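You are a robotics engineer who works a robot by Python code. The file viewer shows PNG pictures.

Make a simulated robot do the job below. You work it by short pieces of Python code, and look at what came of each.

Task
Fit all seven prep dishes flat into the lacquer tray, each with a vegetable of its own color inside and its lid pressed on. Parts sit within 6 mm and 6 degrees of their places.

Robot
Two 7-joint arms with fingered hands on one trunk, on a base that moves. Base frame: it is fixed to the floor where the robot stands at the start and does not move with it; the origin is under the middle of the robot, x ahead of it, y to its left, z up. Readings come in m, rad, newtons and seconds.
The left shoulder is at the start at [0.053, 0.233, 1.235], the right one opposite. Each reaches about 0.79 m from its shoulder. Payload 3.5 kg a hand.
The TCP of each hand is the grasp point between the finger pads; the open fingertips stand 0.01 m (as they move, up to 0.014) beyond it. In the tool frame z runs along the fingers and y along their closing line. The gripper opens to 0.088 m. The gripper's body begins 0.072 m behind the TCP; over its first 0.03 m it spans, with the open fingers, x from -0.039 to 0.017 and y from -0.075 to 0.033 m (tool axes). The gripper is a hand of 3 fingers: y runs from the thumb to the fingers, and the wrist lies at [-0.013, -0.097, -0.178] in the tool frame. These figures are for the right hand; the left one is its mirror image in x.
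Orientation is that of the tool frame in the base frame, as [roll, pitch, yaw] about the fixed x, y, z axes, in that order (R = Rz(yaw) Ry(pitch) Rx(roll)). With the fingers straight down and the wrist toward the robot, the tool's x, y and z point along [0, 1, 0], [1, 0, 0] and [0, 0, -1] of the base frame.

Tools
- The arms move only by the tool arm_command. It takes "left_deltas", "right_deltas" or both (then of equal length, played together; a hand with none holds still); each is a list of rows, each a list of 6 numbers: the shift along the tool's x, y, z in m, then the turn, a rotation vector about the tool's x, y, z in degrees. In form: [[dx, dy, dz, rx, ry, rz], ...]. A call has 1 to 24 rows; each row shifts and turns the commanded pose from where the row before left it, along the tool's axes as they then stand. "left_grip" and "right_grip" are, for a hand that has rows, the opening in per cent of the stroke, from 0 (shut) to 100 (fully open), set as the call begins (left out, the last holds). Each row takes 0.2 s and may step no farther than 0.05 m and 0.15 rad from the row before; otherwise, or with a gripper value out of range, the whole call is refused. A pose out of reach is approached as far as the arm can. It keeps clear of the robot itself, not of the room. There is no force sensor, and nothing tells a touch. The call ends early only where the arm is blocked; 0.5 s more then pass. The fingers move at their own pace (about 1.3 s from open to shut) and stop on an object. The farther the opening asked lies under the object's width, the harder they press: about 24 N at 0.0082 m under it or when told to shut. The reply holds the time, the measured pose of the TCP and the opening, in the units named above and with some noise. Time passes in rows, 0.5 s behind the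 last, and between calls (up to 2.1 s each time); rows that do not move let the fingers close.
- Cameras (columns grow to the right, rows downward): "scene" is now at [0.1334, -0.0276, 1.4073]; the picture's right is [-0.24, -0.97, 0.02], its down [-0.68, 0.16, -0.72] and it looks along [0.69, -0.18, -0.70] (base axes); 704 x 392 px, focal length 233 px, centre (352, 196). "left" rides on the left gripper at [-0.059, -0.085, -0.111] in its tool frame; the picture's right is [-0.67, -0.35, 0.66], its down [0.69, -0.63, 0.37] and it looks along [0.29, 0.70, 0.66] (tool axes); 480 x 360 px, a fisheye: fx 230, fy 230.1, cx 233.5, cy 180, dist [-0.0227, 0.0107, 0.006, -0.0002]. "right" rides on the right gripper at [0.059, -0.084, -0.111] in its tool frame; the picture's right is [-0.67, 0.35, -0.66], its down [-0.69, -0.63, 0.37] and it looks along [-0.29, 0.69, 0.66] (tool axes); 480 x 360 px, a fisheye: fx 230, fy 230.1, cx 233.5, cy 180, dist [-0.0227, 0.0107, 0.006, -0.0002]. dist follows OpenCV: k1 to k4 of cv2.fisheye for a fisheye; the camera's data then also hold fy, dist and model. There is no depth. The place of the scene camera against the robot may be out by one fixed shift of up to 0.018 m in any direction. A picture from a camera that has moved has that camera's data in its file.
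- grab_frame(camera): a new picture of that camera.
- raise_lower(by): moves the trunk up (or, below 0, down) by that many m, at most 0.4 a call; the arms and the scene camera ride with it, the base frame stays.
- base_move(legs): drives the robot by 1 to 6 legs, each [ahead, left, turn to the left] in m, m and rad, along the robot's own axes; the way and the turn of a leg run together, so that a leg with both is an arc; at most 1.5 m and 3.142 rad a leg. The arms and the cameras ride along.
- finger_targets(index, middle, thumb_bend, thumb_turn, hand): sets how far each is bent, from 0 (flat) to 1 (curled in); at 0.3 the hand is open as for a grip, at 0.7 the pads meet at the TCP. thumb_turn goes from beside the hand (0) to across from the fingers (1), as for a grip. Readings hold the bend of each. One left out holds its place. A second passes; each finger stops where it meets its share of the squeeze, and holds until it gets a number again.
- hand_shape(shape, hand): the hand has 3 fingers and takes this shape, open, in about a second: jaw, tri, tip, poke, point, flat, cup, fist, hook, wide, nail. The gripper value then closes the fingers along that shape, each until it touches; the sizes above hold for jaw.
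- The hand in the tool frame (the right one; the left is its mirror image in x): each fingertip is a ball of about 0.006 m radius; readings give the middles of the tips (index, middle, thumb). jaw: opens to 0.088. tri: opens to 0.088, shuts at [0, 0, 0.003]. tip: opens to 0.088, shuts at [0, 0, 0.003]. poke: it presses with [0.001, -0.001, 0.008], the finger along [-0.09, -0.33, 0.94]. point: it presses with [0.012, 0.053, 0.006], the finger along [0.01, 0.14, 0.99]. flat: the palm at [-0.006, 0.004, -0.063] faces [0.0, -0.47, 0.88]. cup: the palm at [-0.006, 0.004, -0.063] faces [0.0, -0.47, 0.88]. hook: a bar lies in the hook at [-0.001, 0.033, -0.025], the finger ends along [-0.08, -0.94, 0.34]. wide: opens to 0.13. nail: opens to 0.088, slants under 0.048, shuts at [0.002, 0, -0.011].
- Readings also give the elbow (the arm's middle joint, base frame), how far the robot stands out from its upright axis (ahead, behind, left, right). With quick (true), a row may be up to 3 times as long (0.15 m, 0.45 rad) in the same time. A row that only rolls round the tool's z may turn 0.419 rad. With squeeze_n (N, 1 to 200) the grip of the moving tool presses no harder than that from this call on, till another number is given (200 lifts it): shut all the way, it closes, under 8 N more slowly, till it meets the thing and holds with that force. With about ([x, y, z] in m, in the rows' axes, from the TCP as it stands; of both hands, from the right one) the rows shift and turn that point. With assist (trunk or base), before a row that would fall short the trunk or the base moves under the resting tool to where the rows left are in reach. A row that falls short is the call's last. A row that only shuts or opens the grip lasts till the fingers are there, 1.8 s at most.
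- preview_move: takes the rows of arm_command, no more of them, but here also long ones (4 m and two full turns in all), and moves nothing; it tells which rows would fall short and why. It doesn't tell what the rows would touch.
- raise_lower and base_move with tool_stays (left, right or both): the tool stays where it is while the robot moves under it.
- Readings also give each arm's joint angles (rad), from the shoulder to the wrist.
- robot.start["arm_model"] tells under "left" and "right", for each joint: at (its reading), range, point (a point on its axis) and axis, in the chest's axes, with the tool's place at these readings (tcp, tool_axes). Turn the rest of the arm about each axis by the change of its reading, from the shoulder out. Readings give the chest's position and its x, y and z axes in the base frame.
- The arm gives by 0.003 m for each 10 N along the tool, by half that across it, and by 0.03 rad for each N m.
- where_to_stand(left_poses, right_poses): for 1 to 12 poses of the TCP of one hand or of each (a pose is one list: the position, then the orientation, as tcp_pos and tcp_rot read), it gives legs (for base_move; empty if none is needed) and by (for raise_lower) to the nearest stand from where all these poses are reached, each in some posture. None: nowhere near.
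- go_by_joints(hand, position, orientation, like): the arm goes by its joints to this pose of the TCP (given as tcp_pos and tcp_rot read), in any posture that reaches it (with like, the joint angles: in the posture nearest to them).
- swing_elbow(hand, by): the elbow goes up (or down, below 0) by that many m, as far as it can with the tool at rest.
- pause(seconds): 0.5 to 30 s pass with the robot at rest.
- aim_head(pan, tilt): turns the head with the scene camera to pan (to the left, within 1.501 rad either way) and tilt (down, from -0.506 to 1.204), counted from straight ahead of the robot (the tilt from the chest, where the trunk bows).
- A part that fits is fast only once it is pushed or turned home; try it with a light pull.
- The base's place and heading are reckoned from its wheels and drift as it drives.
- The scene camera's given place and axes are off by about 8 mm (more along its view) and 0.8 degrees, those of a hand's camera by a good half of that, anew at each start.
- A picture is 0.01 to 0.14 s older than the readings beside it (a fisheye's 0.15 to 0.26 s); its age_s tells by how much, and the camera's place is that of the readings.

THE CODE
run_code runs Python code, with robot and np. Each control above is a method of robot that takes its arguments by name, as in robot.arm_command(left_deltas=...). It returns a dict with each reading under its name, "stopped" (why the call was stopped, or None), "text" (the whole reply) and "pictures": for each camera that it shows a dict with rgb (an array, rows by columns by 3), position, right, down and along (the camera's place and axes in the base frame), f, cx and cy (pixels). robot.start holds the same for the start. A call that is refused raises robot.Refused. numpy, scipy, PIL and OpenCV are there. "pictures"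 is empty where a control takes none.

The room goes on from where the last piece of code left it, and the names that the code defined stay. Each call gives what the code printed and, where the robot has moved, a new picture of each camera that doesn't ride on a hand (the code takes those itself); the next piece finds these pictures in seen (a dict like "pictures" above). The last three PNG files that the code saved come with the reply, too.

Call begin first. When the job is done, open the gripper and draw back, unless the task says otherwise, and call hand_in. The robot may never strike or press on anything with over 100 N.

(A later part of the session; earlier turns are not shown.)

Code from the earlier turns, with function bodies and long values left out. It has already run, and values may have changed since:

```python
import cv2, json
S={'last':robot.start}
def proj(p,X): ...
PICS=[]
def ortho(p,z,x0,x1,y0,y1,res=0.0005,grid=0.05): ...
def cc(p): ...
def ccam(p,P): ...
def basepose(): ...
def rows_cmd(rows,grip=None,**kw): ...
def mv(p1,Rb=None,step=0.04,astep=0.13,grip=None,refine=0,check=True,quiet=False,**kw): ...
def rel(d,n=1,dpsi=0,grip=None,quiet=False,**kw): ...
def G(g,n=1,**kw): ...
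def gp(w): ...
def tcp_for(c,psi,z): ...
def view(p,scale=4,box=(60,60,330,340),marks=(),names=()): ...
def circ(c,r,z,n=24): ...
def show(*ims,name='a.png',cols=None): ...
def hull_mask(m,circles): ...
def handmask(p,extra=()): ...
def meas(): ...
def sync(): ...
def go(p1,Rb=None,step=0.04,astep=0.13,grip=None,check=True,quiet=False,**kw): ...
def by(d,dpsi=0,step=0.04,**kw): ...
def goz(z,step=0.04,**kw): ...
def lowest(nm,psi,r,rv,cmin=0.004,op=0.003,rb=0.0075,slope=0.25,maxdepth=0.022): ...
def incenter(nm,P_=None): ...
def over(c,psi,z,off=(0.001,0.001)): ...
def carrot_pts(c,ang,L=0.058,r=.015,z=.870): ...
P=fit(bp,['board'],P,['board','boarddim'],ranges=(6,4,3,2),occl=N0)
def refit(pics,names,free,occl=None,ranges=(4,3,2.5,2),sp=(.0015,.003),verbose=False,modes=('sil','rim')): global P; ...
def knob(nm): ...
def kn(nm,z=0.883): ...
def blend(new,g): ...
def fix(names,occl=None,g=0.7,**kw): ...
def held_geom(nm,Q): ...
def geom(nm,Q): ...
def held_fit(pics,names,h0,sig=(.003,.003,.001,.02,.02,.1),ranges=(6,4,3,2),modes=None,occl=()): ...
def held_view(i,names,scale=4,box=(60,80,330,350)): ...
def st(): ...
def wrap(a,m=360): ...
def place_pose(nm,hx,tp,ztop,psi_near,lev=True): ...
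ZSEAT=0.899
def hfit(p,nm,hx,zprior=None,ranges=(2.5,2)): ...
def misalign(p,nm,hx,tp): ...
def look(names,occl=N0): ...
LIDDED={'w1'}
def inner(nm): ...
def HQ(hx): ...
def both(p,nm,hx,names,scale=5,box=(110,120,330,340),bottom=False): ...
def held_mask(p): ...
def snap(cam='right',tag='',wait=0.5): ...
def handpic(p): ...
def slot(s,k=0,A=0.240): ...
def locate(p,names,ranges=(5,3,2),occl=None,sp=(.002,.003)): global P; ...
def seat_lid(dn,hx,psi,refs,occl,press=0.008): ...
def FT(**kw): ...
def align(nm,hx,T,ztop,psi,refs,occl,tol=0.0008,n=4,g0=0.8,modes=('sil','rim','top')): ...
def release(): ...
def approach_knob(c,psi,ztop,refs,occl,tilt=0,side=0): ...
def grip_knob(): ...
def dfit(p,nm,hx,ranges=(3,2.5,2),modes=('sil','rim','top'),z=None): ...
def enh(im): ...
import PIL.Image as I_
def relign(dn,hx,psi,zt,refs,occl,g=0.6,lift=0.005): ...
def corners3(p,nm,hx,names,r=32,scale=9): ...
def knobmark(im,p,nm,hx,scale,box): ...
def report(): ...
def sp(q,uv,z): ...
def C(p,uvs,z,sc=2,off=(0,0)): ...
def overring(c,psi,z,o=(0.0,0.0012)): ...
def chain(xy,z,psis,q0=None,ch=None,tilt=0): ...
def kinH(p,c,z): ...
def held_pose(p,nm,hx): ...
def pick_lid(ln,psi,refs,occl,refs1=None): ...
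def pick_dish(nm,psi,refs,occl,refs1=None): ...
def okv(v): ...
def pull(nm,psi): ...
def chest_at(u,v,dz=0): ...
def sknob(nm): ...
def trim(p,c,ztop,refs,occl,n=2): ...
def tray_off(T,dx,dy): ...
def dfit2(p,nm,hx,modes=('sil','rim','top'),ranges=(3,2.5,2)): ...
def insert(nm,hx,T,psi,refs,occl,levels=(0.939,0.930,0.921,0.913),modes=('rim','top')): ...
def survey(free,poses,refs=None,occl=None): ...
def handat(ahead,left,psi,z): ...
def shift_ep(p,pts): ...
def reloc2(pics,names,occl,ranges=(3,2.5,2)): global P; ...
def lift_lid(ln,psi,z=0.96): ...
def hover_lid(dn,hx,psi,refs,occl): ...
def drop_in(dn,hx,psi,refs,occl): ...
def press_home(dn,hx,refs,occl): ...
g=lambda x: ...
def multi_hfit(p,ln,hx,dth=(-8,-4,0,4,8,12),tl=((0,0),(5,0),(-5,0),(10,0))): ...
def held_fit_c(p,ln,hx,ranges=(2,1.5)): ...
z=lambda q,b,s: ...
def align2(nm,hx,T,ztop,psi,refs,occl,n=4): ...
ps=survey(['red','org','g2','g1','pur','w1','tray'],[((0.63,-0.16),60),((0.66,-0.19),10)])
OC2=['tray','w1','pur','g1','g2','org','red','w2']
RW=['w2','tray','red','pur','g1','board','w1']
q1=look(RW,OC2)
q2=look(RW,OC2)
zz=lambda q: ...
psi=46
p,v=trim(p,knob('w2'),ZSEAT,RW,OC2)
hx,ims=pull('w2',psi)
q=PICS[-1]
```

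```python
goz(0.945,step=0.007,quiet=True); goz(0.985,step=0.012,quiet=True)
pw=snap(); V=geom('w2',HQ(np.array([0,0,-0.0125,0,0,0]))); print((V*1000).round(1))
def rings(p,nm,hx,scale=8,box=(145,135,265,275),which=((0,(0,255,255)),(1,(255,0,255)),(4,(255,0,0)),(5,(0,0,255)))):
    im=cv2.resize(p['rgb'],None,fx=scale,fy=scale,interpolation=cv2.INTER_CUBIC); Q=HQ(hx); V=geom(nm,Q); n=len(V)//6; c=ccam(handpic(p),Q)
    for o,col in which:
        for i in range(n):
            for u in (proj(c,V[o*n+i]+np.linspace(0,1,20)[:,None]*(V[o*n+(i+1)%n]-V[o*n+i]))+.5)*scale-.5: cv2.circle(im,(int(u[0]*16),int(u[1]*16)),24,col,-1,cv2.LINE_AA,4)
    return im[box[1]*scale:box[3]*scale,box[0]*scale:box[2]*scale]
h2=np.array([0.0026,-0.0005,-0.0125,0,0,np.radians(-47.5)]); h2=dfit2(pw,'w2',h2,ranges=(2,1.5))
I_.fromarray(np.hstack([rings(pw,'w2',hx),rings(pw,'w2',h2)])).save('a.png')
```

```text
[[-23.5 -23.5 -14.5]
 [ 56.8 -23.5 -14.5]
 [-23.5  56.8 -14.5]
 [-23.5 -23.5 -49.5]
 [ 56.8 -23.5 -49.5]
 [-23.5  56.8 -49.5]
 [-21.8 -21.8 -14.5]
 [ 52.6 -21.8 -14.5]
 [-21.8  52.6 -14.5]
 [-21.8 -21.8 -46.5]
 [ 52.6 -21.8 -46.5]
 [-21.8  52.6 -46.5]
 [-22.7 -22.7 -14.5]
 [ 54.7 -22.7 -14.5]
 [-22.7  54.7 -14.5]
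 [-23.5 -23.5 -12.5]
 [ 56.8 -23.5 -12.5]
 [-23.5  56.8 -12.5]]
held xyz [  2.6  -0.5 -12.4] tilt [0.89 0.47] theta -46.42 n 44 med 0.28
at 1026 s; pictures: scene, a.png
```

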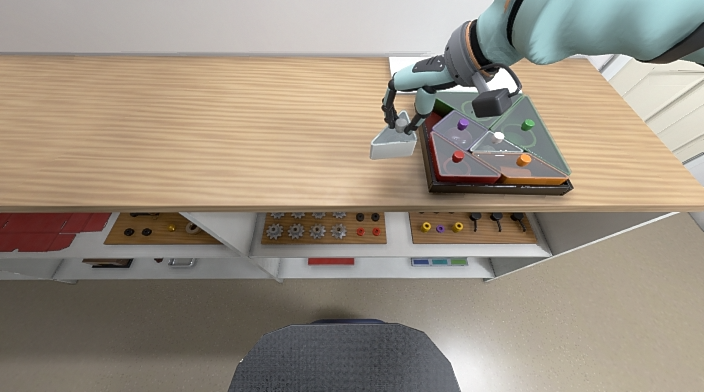

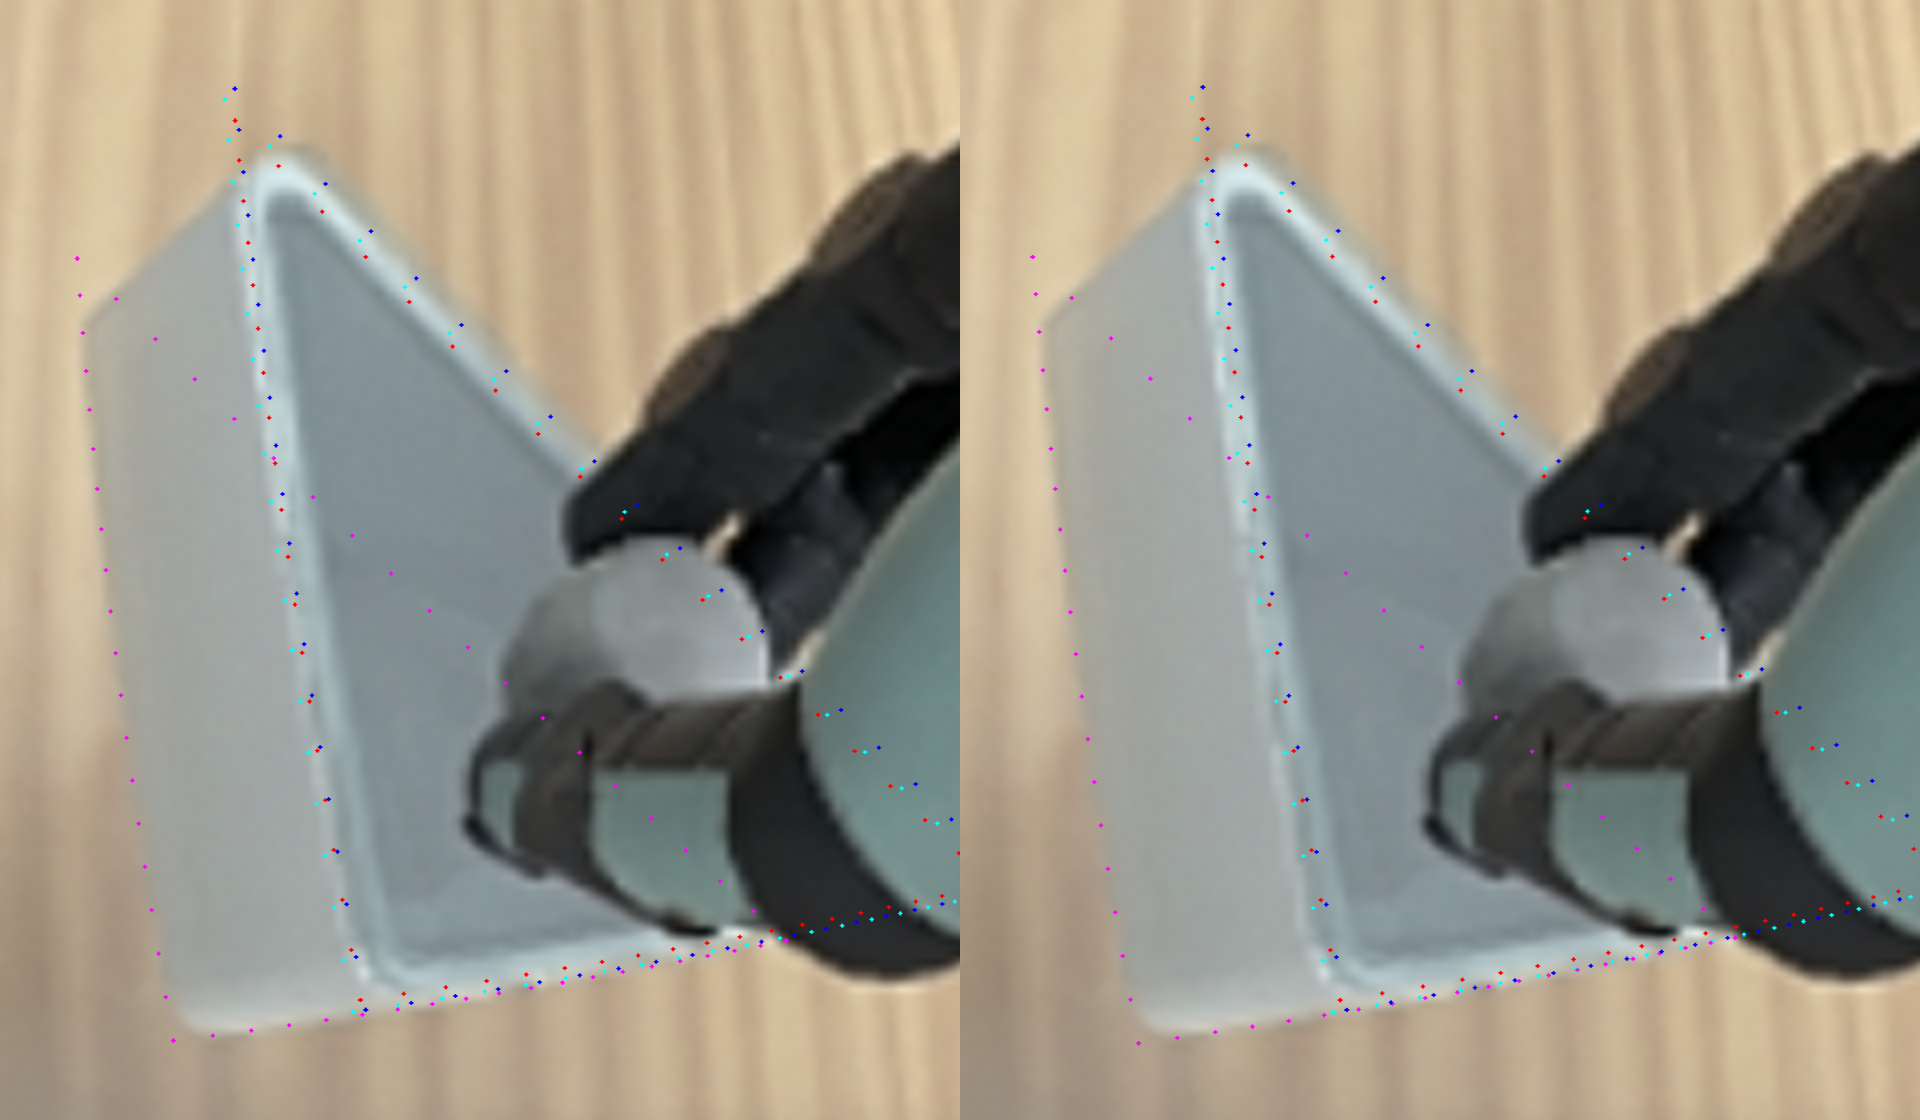

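```python
hx=np.array([0.0027,-0.0001,-0.0123,np.radians(0.2),np.radians(0.2),np.radians(-46.8)])
T=tray_off(slot('S2'),-1.4,-0.45); psi=np.degrees(T[2]-hx[5]); print(psi)
OC2=['tray','w1','pur','g1','g2','org','red']; REF2=['tray','w1','pur','g1','g2','org','red','board']
go(*place_pose('w2',hx,T,0.973,psi),step=0.015,astep=0.06); S['held']=('w2',hx)
p=fix(REF2,occl=OC2,g=0.8); refit([p]+ps,REF2,['pur','g1','red','tray'],occl=OC2,modes=('sil','rim','top')); report()
for i in range(3):
    go(*place_pose('w2',hx,T,0.951,psi),step=0.01,quiet=True); p=fix(REF2,occl=OC2,g=0.6); dfit2(p,'w2',hx,ranges=(2,1.5)); misalign(p,'w2',hx,T)
st(); P['w2']=T.copy(); P['w2_z']=np.array([0.008])
show(both(p,'w2',hx,['tray','pur','g1','red'],5,(40,110,330,360),True))
```

```text
81.65306907506397
go [ 0.6968 -0.1446  0.9853] psi 81.7 read-err [-1.5 -0.8 -0.4] [-0.04 -0.27 -0.16] w 0.0112 elb 1.13
vis [ 0.6972 -0.1433  0.9834] psi 81.39 corr [ 1.9  1.4 -1.1] [-0.03 -0.01 -0.03] vs est [ 1.2  1.7 -1.6] n 264 med 0.34
pur [ 0.6312 -0.1663  0.61  ] moved [-0.3 -0.1] 0.0 deg sd [0.2 0.2 4.2]
g1 [ 0.7009 -0.2388 -0.9605] moved [-0.3  0.1] 0.0 deg sd [0.2 0.2 2.5]
red [ 0.558  -0.1313 -1.7414] moved [-0.  -0.1] 0.1 deg sd [0.2 0.2 2.4]
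tray [ 0.6203 -0.2247 -0.1743] moved [-2.7  0.2] 0.2 deg sd [0.3 0.3 3.1]
n [367, 546, 595] med [0.26, 0.15, 0.13]
w1 S1 off (tray axes) mm [1.4 0.6] deg 0.0
pur Q off (tray axes) mm [ 0.6 -0.6] deg -0.1
g1 L2 off (tray axes) mm [1.9 0.1] deg -0.0
g2 L1 off (tray axes) mm [2.2 1.1] deg -0.0
red M off (tray axes) mm [2.4 1.2] deg 0.2
org P off (tray axes) mm [2.3 0.3] deg 0.2
vis [ 0.6976 -0.1433  0.9633] psi 81.89 corr [-0.1  0.8 -1. ] [-0.06  0.04 -0.1 ] vs est [0.8 1.3 0. ] n 234 med 0.30
held xyz [  2.    0.1 -12.3] tilt [ 0.68 -0.1 ] theta -46.08 n 36 med 0.12
  part vs target: dxy mm [0.8 1.3] top z 0.9510 dth 0.24 tilt [-0.2  0.2]
vis [ 0.6965 -0.1445  0.9634] psi 81.85 corr [ 0.2  2.1 -0.9] [-0.03 -0.01  0.01] vs est [-0.3  0.1  0.1] n 234 med 0.28
held xyz [  2.    0.1 -12.3] tilt [ 0.79 -0.16] theta -46.08 n 39 med 0.19
  part vs target: dxy mm [-0.3  0.1] top z 0.9511 dth 0.19 tilt [0.3 0.2]
vis [ 0.6965 -0.1446  0.9638] psi 81.38 corr [-0.2  3.2 -1.6] [-0.01 -0.01  0.02] vs est [-0.3 -0.   0.5] n 231 med 0.32
held xyz [  2.1   0.2 -12.3] tilt [ 0.85 -0.19] theta -46.03 n 38 med 0.23
  part vs target: dxy mm [-0.2  0. ] top z 0.9516 dth -0.27 tilt [-0.1 -0.2]
t 1034.1 w 0.0112 [0.62, 0.62, 0.67, 1.0] [[5.1, 14.7, 2.8], [-8.9, 14.6, 4.3], [0.4, -10.3, 3.1]]
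at 1034 s; pictures: scene, a.png
```

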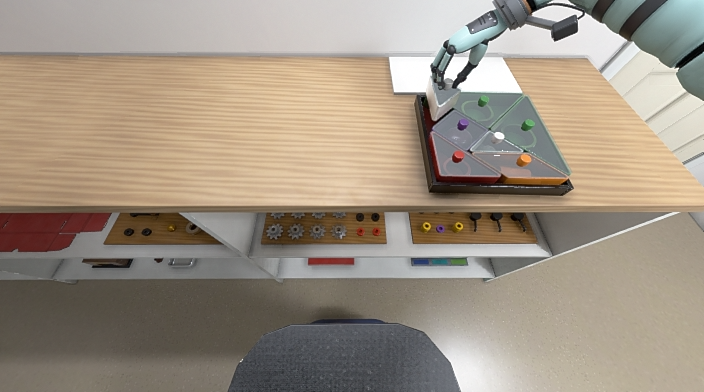

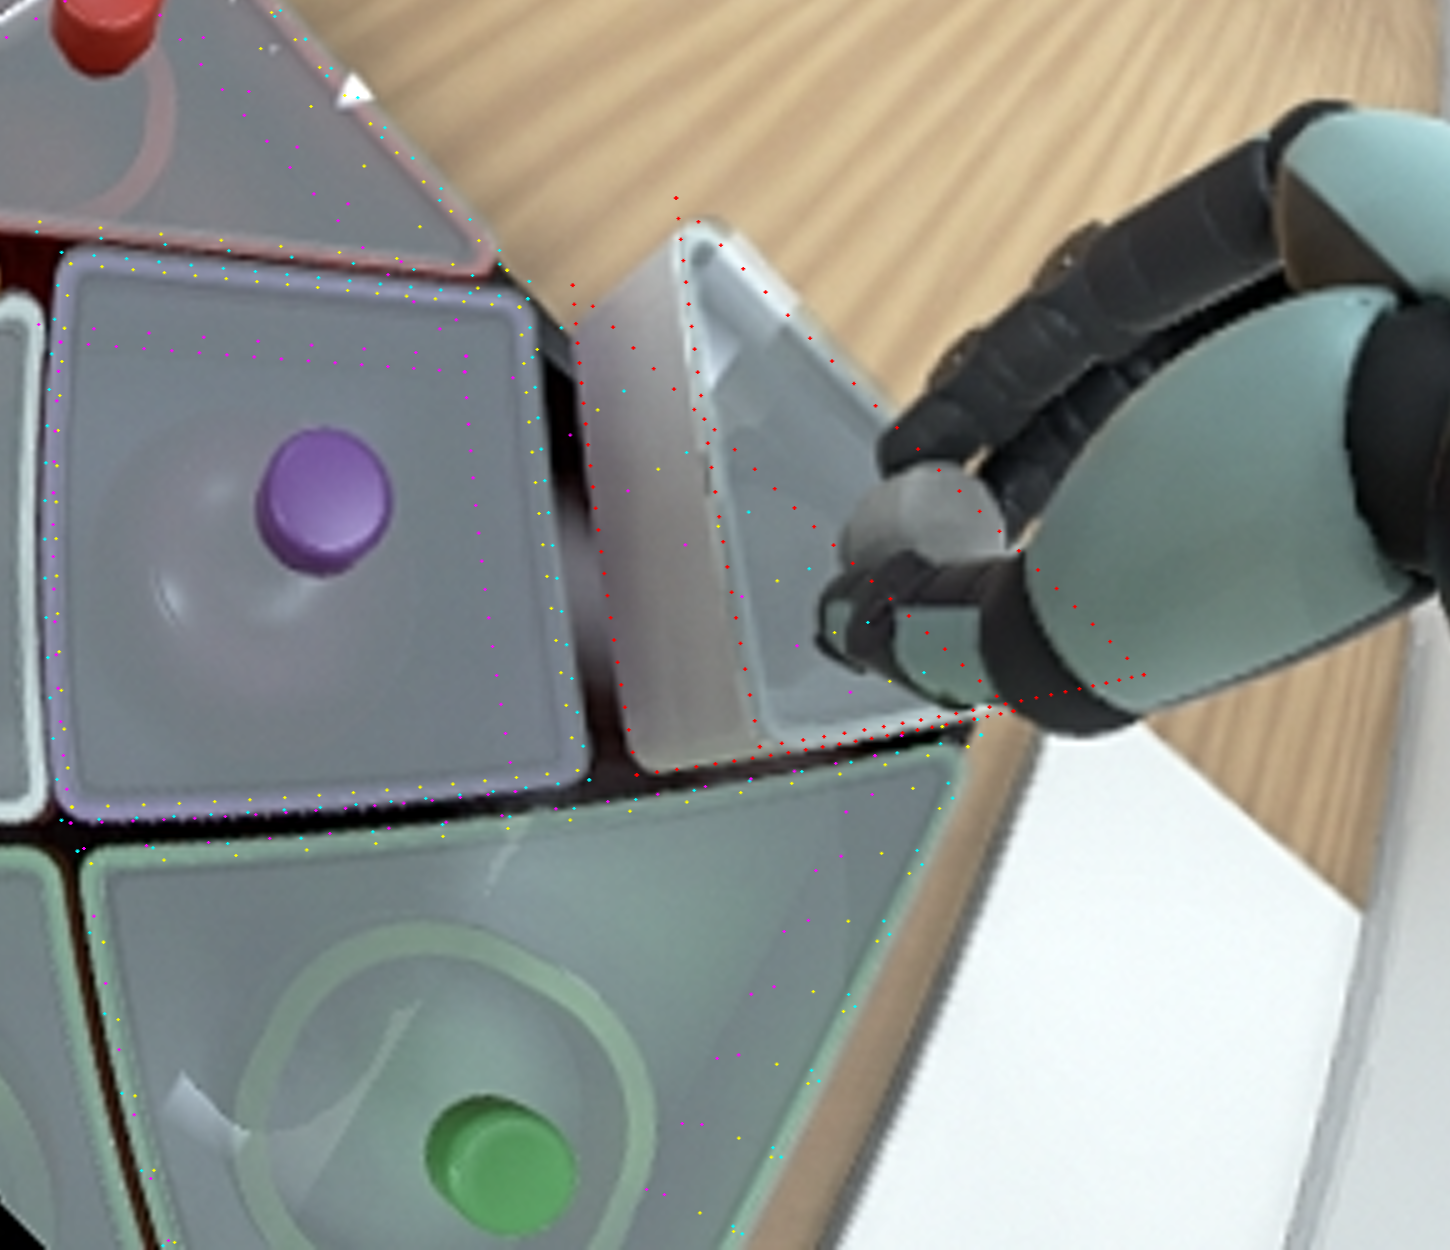

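```python
P['tray']=np.array([0.6226,-0.2249,-0.176]); R3=['w1','pur','g1','g2','org','red','board']
ok,qs,hx=insert('w2',hx,T,psi,R3,OC2,levels=(0.940,0.931,0.922,0.913),modes=('sil','rim','top')); st(); print(ok)
show(both(qs[-1],'w2',hx,['tray','pur','g1','red'],5,(40,110,330,360),False))
```

```text
vis [ 0.6967 -0.1448  0.953 ] psi 81.93 corr [ 1.   1.6 -0.7] [-0.03  0.08 -0.01] vs est [-0.1 -0.2  0.7] n 213 med 0.36
held xyz [  2.7  -0.9 -12.2] tilt [0.77 1.23] theta -46.83 n 46 med 0.42
  part vs target: dxy mm [-0.1 -0.1] top z 0.9407 dth 0.28 tilt [ 0.  -0.2]
vis [ 0.6971 -0.1437  0.9447] psi 81.96 corr [-0.1  2.6 -0.3] [ 0.    0.12 -0.  ] vs est [0.3 1.  1.4] n 196 med 0.33
held xyz [  3.   -1.4 -12.3] tilt [-0.51  0.69] theta -47.18 n 48 med 0.18
  part vs target: dxy mm [0.3 1. ] top z 0.9324 dth 0.30 tilt [ 0.  -0.2]
vis [ 0.6964 -0.1447  0.9348] psi 81.56 corr [-0.5  1.9 -1.7] [-0.01  0.13 -0.02] vs est [-0.4 -0.1  0.5] n 173 med 0.28
held xyz [  3.4  -1.3 -12.1] tilt [-0.3   0.49] theta -45.79 n 46 med 0.46
  part vs target: dxy mm [-0.4 -0.1] top z 0.9225 dth -0.09 tilt [0.2 0.2]
vis [ 0.6958 -0.1441  0.9256] psi 81.59 corr [-1.   1.  -0.5] [-0.03  0.15 -0.01] vs est [-1.   0.5  0.3] n 164 med 0.24
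held xyz [  3.3  -0.8 -12. ] tilt [0.7  0.71] theta -44.89 n 34 med 0.43
  part vs target: dxy mm [-1.   0.5] top z 0.9133 dth -0.06 tilt [0.2 0.2]
vis [ 0.6958 -0.1448  0.9188] psi 81.57 corr [ 0.9  0.9 -1. ] [-0.01  0.07  0.02] vs est [-1.  -0.2  0.5] n 148 med 0.19
   cmd z 0.9183  give 0.5 mm
  part vs target: dxy mm [-1.  -0.2] top z 0.9065 dth -0.09 tilt [0.2 0.1]
t 1041.3 w 0.0112 [0.62, 0.62, 0.67, 1.0] [[5.1, 14.7, 2.8], [-8.9, 14.6, 4.3], [0.4, -10.3, 3.1]]
True
at 1041 s; pictures: scene, a.png
```

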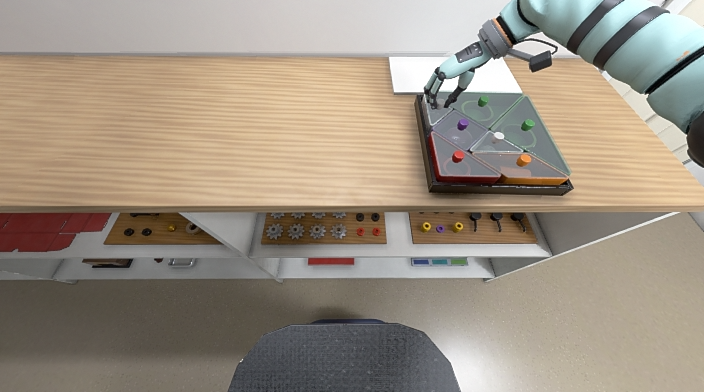

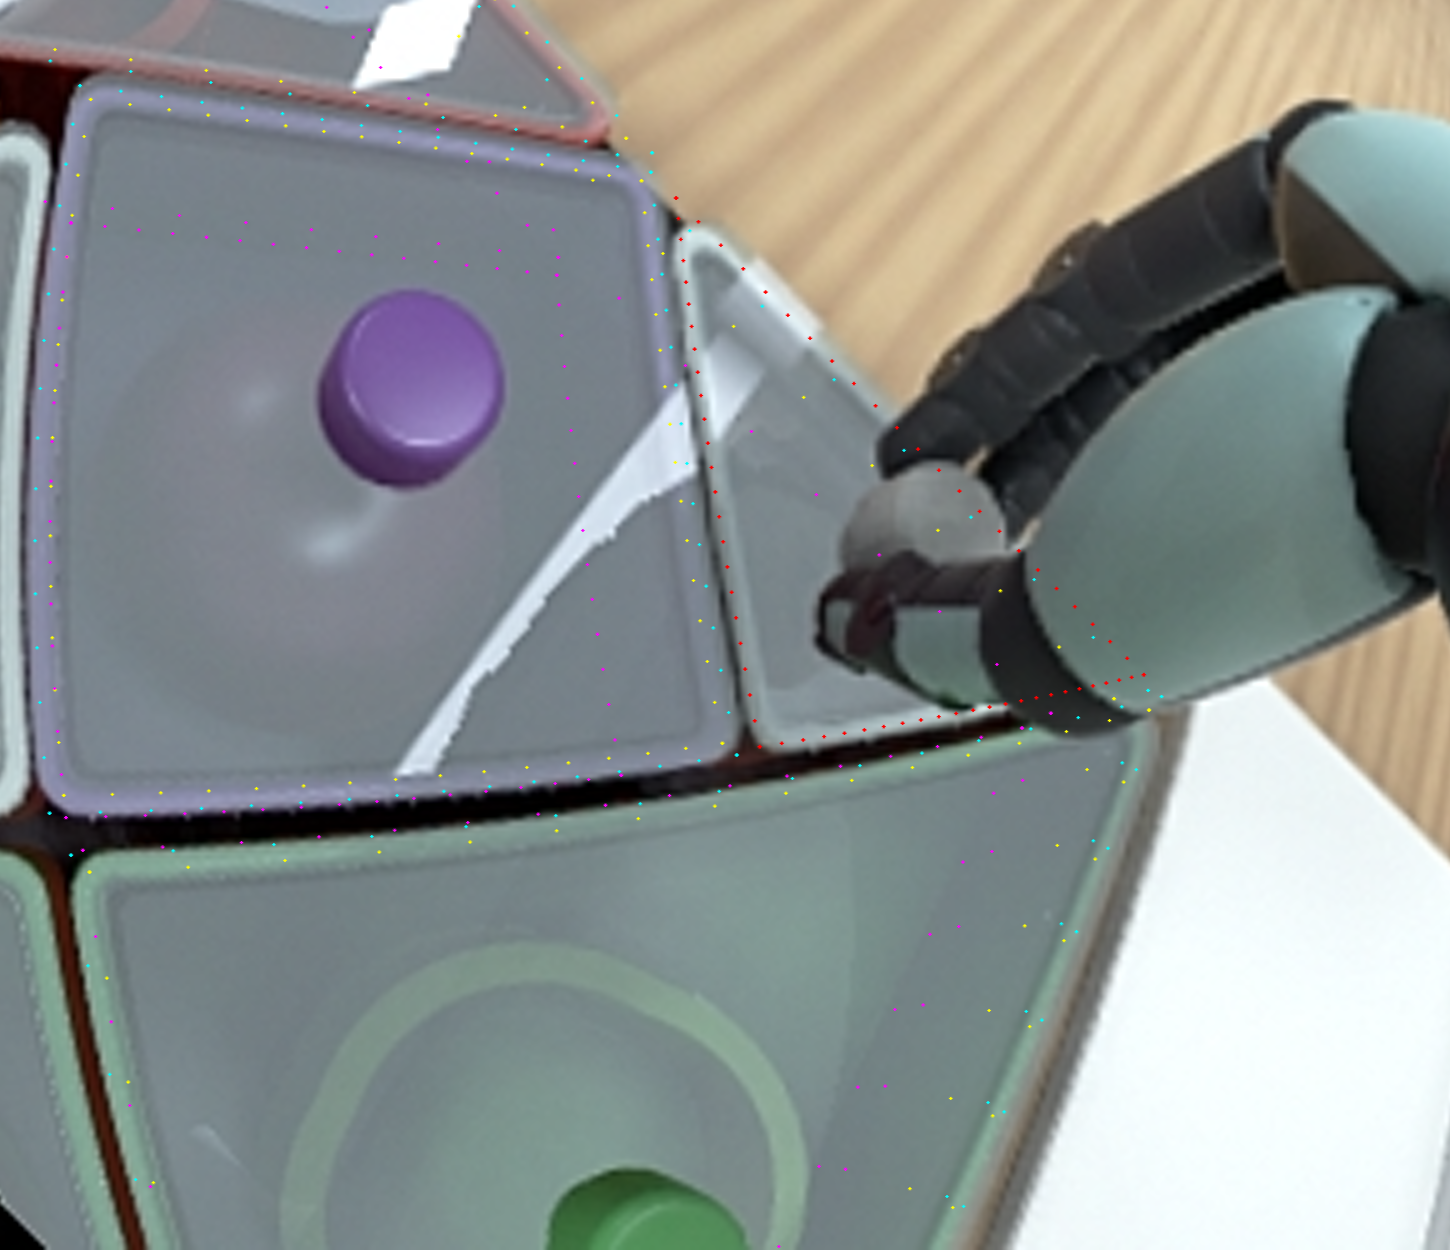

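```python
by([0.0015,0,0.0005],quiet=True); by([0,0,-0.0015],step=0.001,quiet=True); p=look(R3,OC2)
release(); by([0,0,0.045],quiet=True)
OC=['tray','w1','pur','g1','g2','w2','org','red']; REF=['w1','pur','g1','g2','board','org','w2','red']
ps2=[]
for c,psi,z in [((0.70,-0.17),60,1.0),((0.68,-0.24),10,1.02),((0.66,-0.22),35,1.08)]:
    go(*over(c,psi,z),grip=gp(0.06),quiet=True); ps2.append(fix([r for r in REF if r!='w2'],occl=OC,g=0.8))
refit(ps2,REF,['w2','red','org','g2','g1','pur','w1'],occl=OC,modes=('sil','rim','top')); report()
o=ortho(cc(ps2[2]),0.907,0.46,0.79,-0.39,-0.06,0.0003,0.05)
show(o if not isinstance(o,tuple) else o[0])
```

```text
vis [ 0.6978 -0.1456  0.9185] psi 81.57 corr [-1.3  2.1 -1.4] [-0.02  0.18  0.  ] vs est [-0.5 -1.   1.2] n 149 med 0.25
   cmd z 0.9173  give 1.2 mm
t 1044.0 w 0.0237 [0.6, 0.6, 0.59, 1.0] [[4.8, 16.3, 2.8], [-8.9, 17.1, 3.7], [-1.9, -21.6, 3.5]]
t 1044.9 w 0.0346 [0.55, 0.55, 0.55, 1.0] [[5.7, 23.1, 3.6], [-8.6, 22.7, 2.8], [-2.8, -25.4, 2.0]]
vis [ 0.6992 -0.1692  0.9996] psi 59.94 corr [ 0.8  2.  -1.1] [0.03 0.05 0.09] vs est [-0.   0.7 -0.7] n 281 med 0.18
vis [ 0.6806 -0.2396  1.0197] psi 10.17 corr [ 0.1  1.  -2.9] [ 0.    0.22 -0.02] vs est [ 0.   0.2 -1.5] n 395 med 0.13
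vis [ 0.6597 -0.2182  1.0796] psi 35.03 corr [ 1.1  1.9 -1.6] [-0.01  0.01 -0.08] vs est [ 0.2  0.9 -1.2] n 490 med 0.22
w2 [ 0.7002 -0.1395  0.6189] moved [ 2.1 -2.2] 0.6 deg sd [0.5 0.4 4.7]
red [ 0.5588 -0.1325 -1.7431] moved [ 0.8 -1.2] -0.1 deg sd [0.5 0.5 3.2]
org [ 0.5293 -0.2404  1.4029] moved [ 0.6 -1.6] 0.1 deg sd [0.5 0.6 3.4]
g2 [ 0.6095 -0.3044 -2.5307] moved [ 0.8 -1.5] 0.0 deg sd [0.5 0.5 2.7]
g1 [ 0.7024 -0.2403 -0.968 ] moved [ 1.5 -1.4] -0.4 deg sd [0.5 0.4 2.5]
pur [ 0.6321 -0.1674  0.6078] moved [ 1.  -1.1] -0.1 deg sd [0.5 0.5 4.7]
w1 [ 0.5831 -0.2189  2.1805] moved [ 0.8 -1.5] -0.1 deg sd [0.5 0.5 4.4]
n [484, 648, 891] med [0.2, 0.14, 0.11]
w1 S1 off (tray axes) mm [ 0.1 -1. ] deg 0.0
pur Q off (tray axes) mm [-0.7 -1.7] deg -0.1
g1 L2 off (tray axes) mm [ 1.2 -1.2] deg -0.4
g2 L1 off (tray axes) mm [ 1.  -0.6] deg 0.1
red M off (tray axes) mm [ 1.  -0.2] deg 0.2
org P off (tray axes) mm [ 0.9 -1.6] deg 0.5
w2 S2 off (tray axes) mm [ 1.5 -2.3] deg 0.5
at 1052 s; pictures: scene, a.png
```

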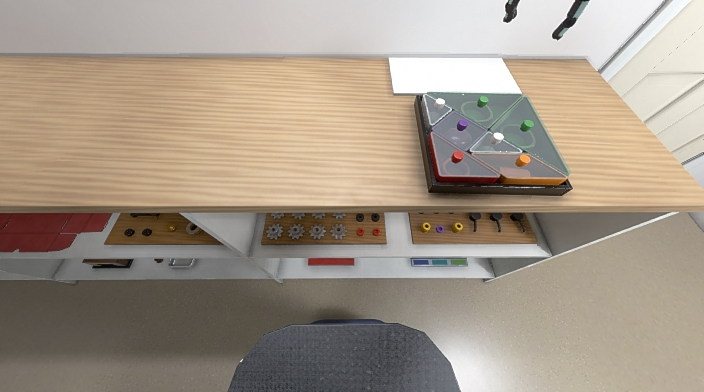

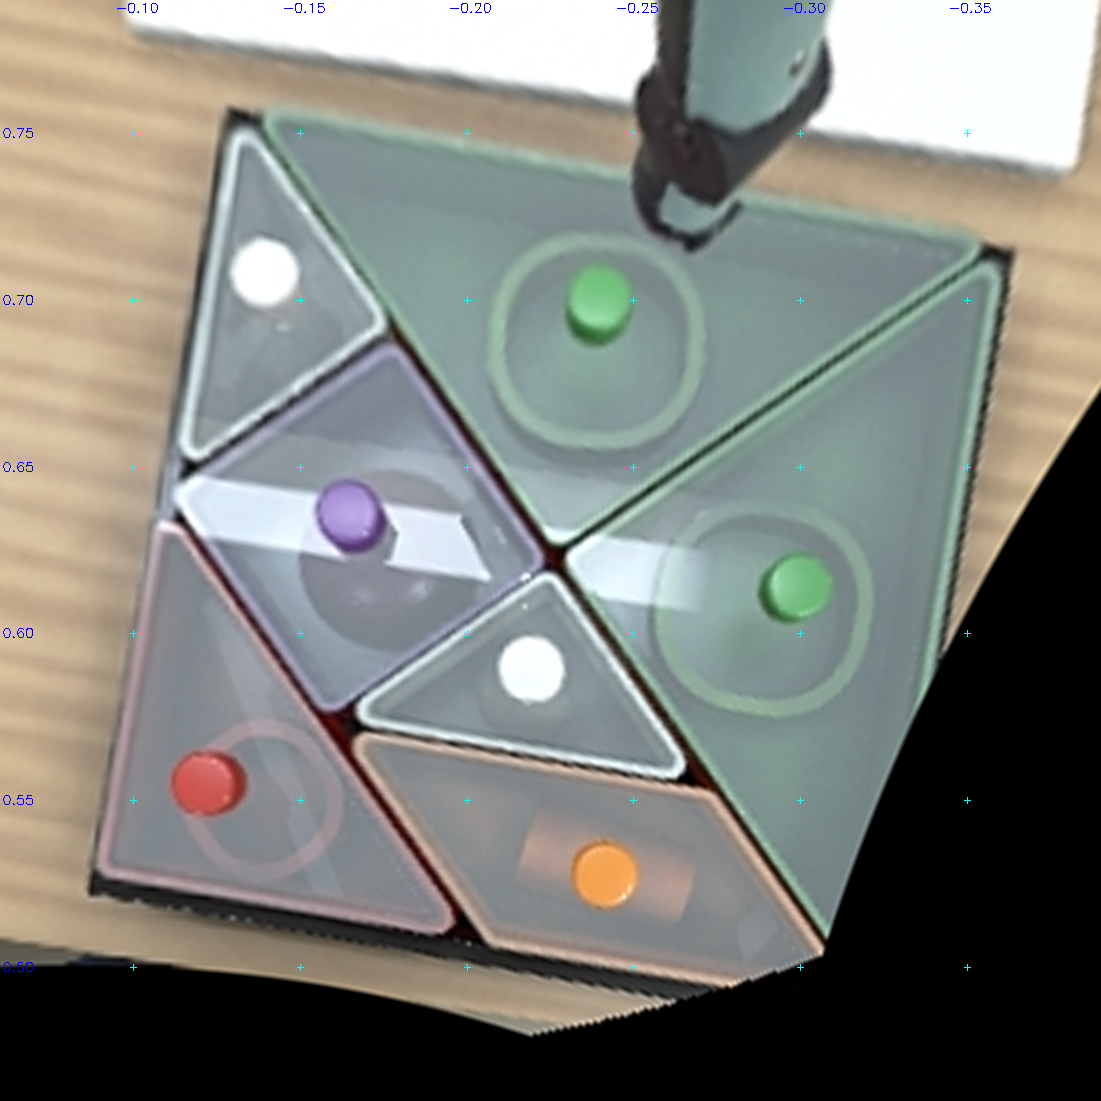

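```python
import inspect
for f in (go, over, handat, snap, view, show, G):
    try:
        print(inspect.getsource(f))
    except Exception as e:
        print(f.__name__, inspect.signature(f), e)
p=snap()
print(type(p), p.keys() if hasattr(p,'keys') else None)
from PIL import Image
Image.fromarray(p['rgb']).resize((1440,1080),Image.LANCZOS).save('final_a.png')
```

```text
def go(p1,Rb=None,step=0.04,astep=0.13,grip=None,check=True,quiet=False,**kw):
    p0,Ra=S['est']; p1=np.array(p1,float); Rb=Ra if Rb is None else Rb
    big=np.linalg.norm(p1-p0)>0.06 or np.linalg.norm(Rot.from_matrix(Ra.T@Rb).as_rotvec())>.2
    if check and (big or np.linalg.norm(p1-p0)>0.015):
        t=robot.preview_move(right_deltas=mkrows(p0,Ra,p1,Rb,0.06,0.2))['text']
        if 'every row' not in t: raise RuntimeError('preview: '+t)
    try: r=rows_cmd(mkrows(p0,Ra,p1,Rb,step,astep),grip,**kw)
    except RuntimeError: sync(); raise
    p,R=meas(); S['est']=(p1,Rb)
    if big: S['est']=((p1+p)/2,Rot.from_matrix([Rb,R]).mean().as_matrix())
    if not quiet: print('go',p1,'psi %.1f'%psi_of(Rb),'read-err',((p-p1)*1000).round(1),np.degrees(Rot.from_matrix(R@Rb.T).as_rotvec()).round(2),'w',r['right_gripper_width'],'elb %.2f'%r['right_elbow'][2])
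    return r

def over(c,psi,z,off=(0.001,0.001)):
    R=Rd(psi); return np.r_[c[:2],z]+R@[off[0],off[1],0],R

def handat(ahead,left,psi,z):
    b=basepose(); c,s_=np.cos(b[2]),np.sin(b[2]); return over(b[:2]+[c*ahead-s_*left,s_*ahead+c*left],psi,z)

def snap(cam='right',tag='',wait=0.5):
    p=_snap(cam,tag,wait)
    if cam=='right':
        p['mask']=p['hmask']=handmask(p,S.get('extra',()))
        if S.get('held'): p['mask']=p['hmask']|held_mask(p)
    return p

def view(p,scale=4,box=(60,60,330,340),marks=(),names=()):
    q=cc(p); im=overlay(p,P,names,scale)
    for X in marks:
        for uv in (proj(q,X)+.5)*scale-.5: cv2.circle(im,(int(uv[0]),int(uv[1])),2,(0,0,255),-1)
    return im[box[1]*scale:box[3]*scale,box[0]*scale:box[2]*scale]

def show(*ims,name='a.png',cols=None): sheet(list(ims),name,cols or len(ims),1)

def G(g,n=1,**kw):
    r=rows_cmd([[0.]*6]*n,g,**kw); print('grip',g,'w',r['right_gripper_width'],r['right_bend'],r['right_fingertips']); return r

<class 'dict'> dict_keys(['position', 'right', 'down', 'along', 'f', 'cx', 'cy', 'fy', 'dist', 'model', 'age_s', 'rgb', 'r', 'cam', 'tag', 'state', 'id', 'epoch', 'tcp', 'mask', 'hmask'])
at 1053 s; pictures: scene, final_a.png
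```

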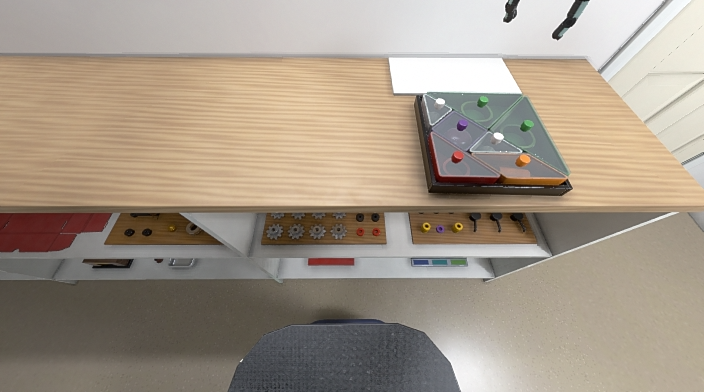

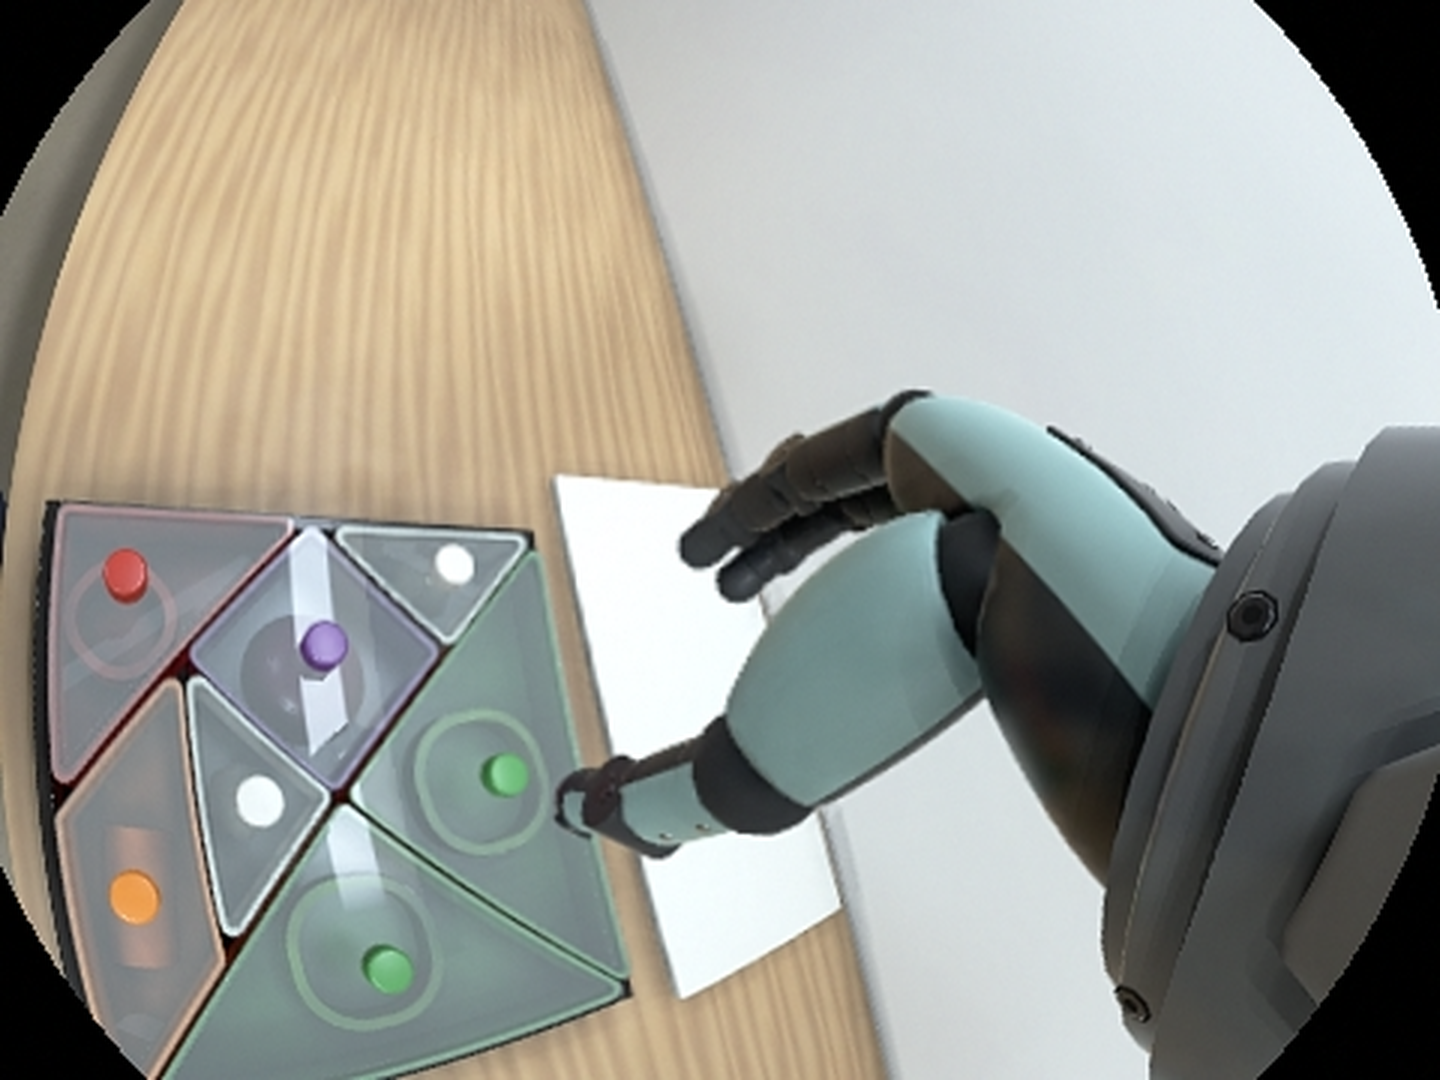

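```python
G(100)
print(basepose())
for tgt in [(0.40,-0.25,10,1.06),(0.42,-0.25,20,1.08),(0.45,-0.25,30,1.12)]:
    try:
        go(*handat(*tgt)); break
    except RuntimeError as e:
        print(tgt,str(e)[:300])
p=snap()
Image.fromarray(p['rgb']).resize((1440,1080),Image.LANCZOS).save('final_b.png')
print(p['r']['text'][:1200] if 'text' in p['r'] else p['r'].keys())
```

```text
grip 100 w 0.0867 [0.31, 0.3, 0.33, 0.97] [[0.0051, 0.0482, 0.0029], [-0.0083, 0.0496, 0.0024], [0.0, -0.0517, 0.0005]]
[ 0.1308  0.1422 -0.1485]
go [ 0.4902 -0.1631  1.06  ] psi 10.0 read-err [-0.4 -0.8  0.9] [-0.18 -0.12 -0.06] w 0.0867 elb 1.21
dict_keys(['stopped', 'taken'])
at 1056 s; pictures: scene, final_b.png
```

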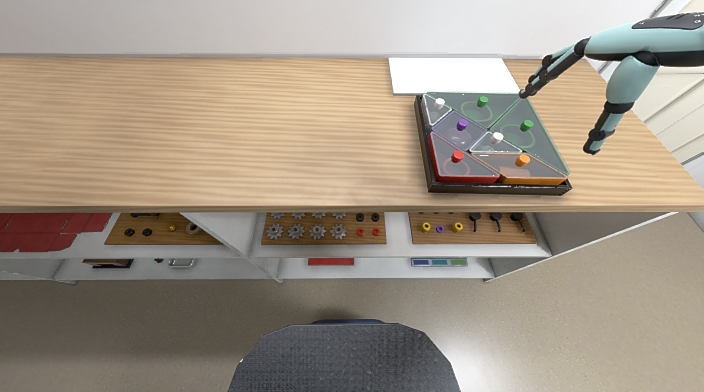

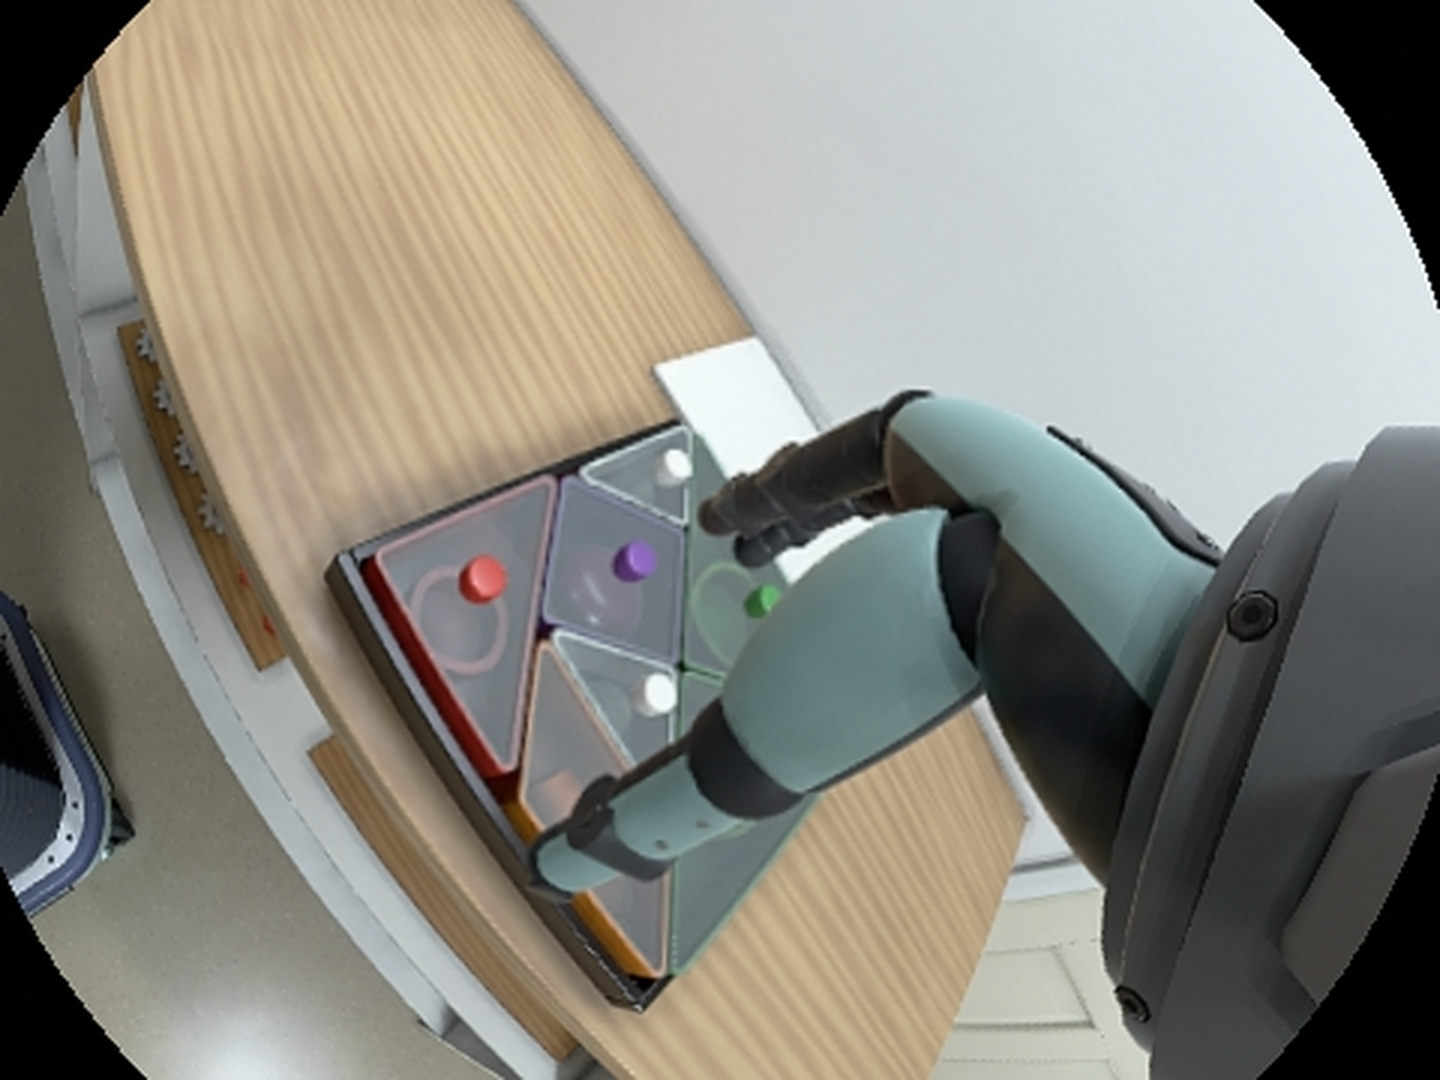

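```python
for tgt in [(0.38,-0.30,10,1.14),(0.40,-0.28,10,1.12),(0.40,-0.25,10,1.10)]:
    try:
        go(*handat(*tgt)); break
    except RuntimeError as e:
        print(tgt,str(e)[:300])
r=robot.pause(seconds=2)
print({k:r[k] for k in r if 'tcp_pos' in k or 'gripper_width' in k})
s=robot.grab_frame(camera='scene')['pictures']['scene']['rgb']
Image.fromarray(s[60:220,380:620]).resize((1440,960),Image.LANCZOS).save('final_c.png')
```

```text
go [ 0.463  -0.2096  1.14  ] psi 10.0 read-err [-0.4 -0.1  2.6] [-0.15 -0.14  0.04] w 0.0867 elb 1.22
{'left_tcp_pos': [0.6166, 0.5338, 1.1193], 'left_gripper_width': 0.0875, 'right_tcp_pos': [0.421, -0.2223, 1.1436], 'right_gripper_width': 0.0867}
at 1059 s; pictures: scene, final_c.png
```

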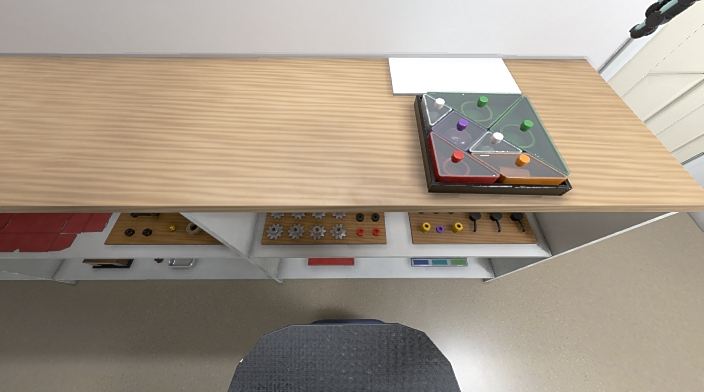

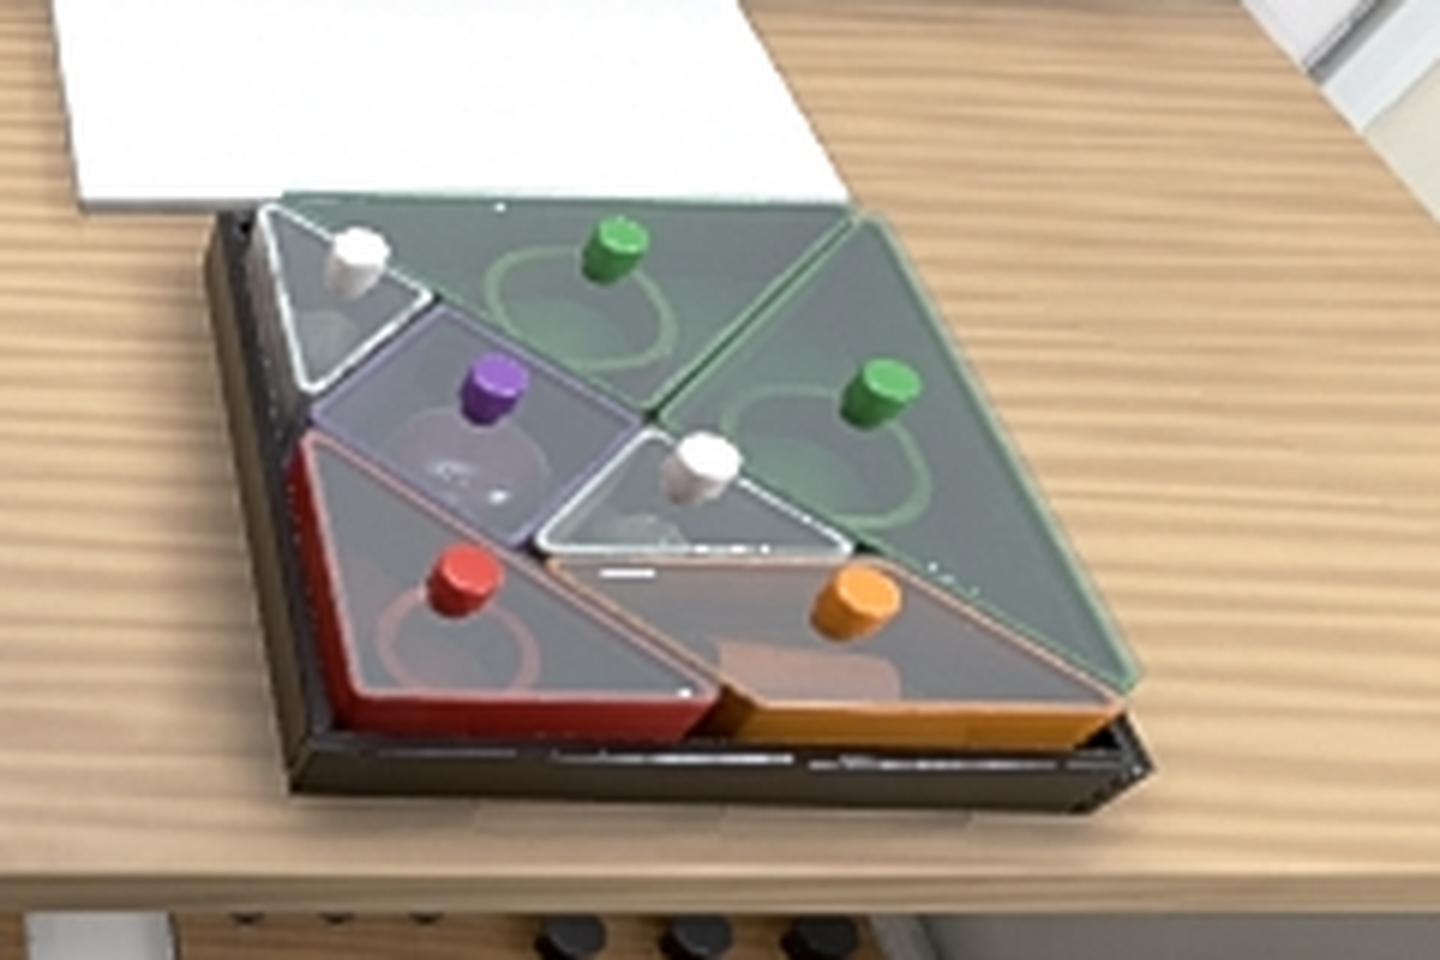

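Request:
hand_in()

```text
Handed in.
```

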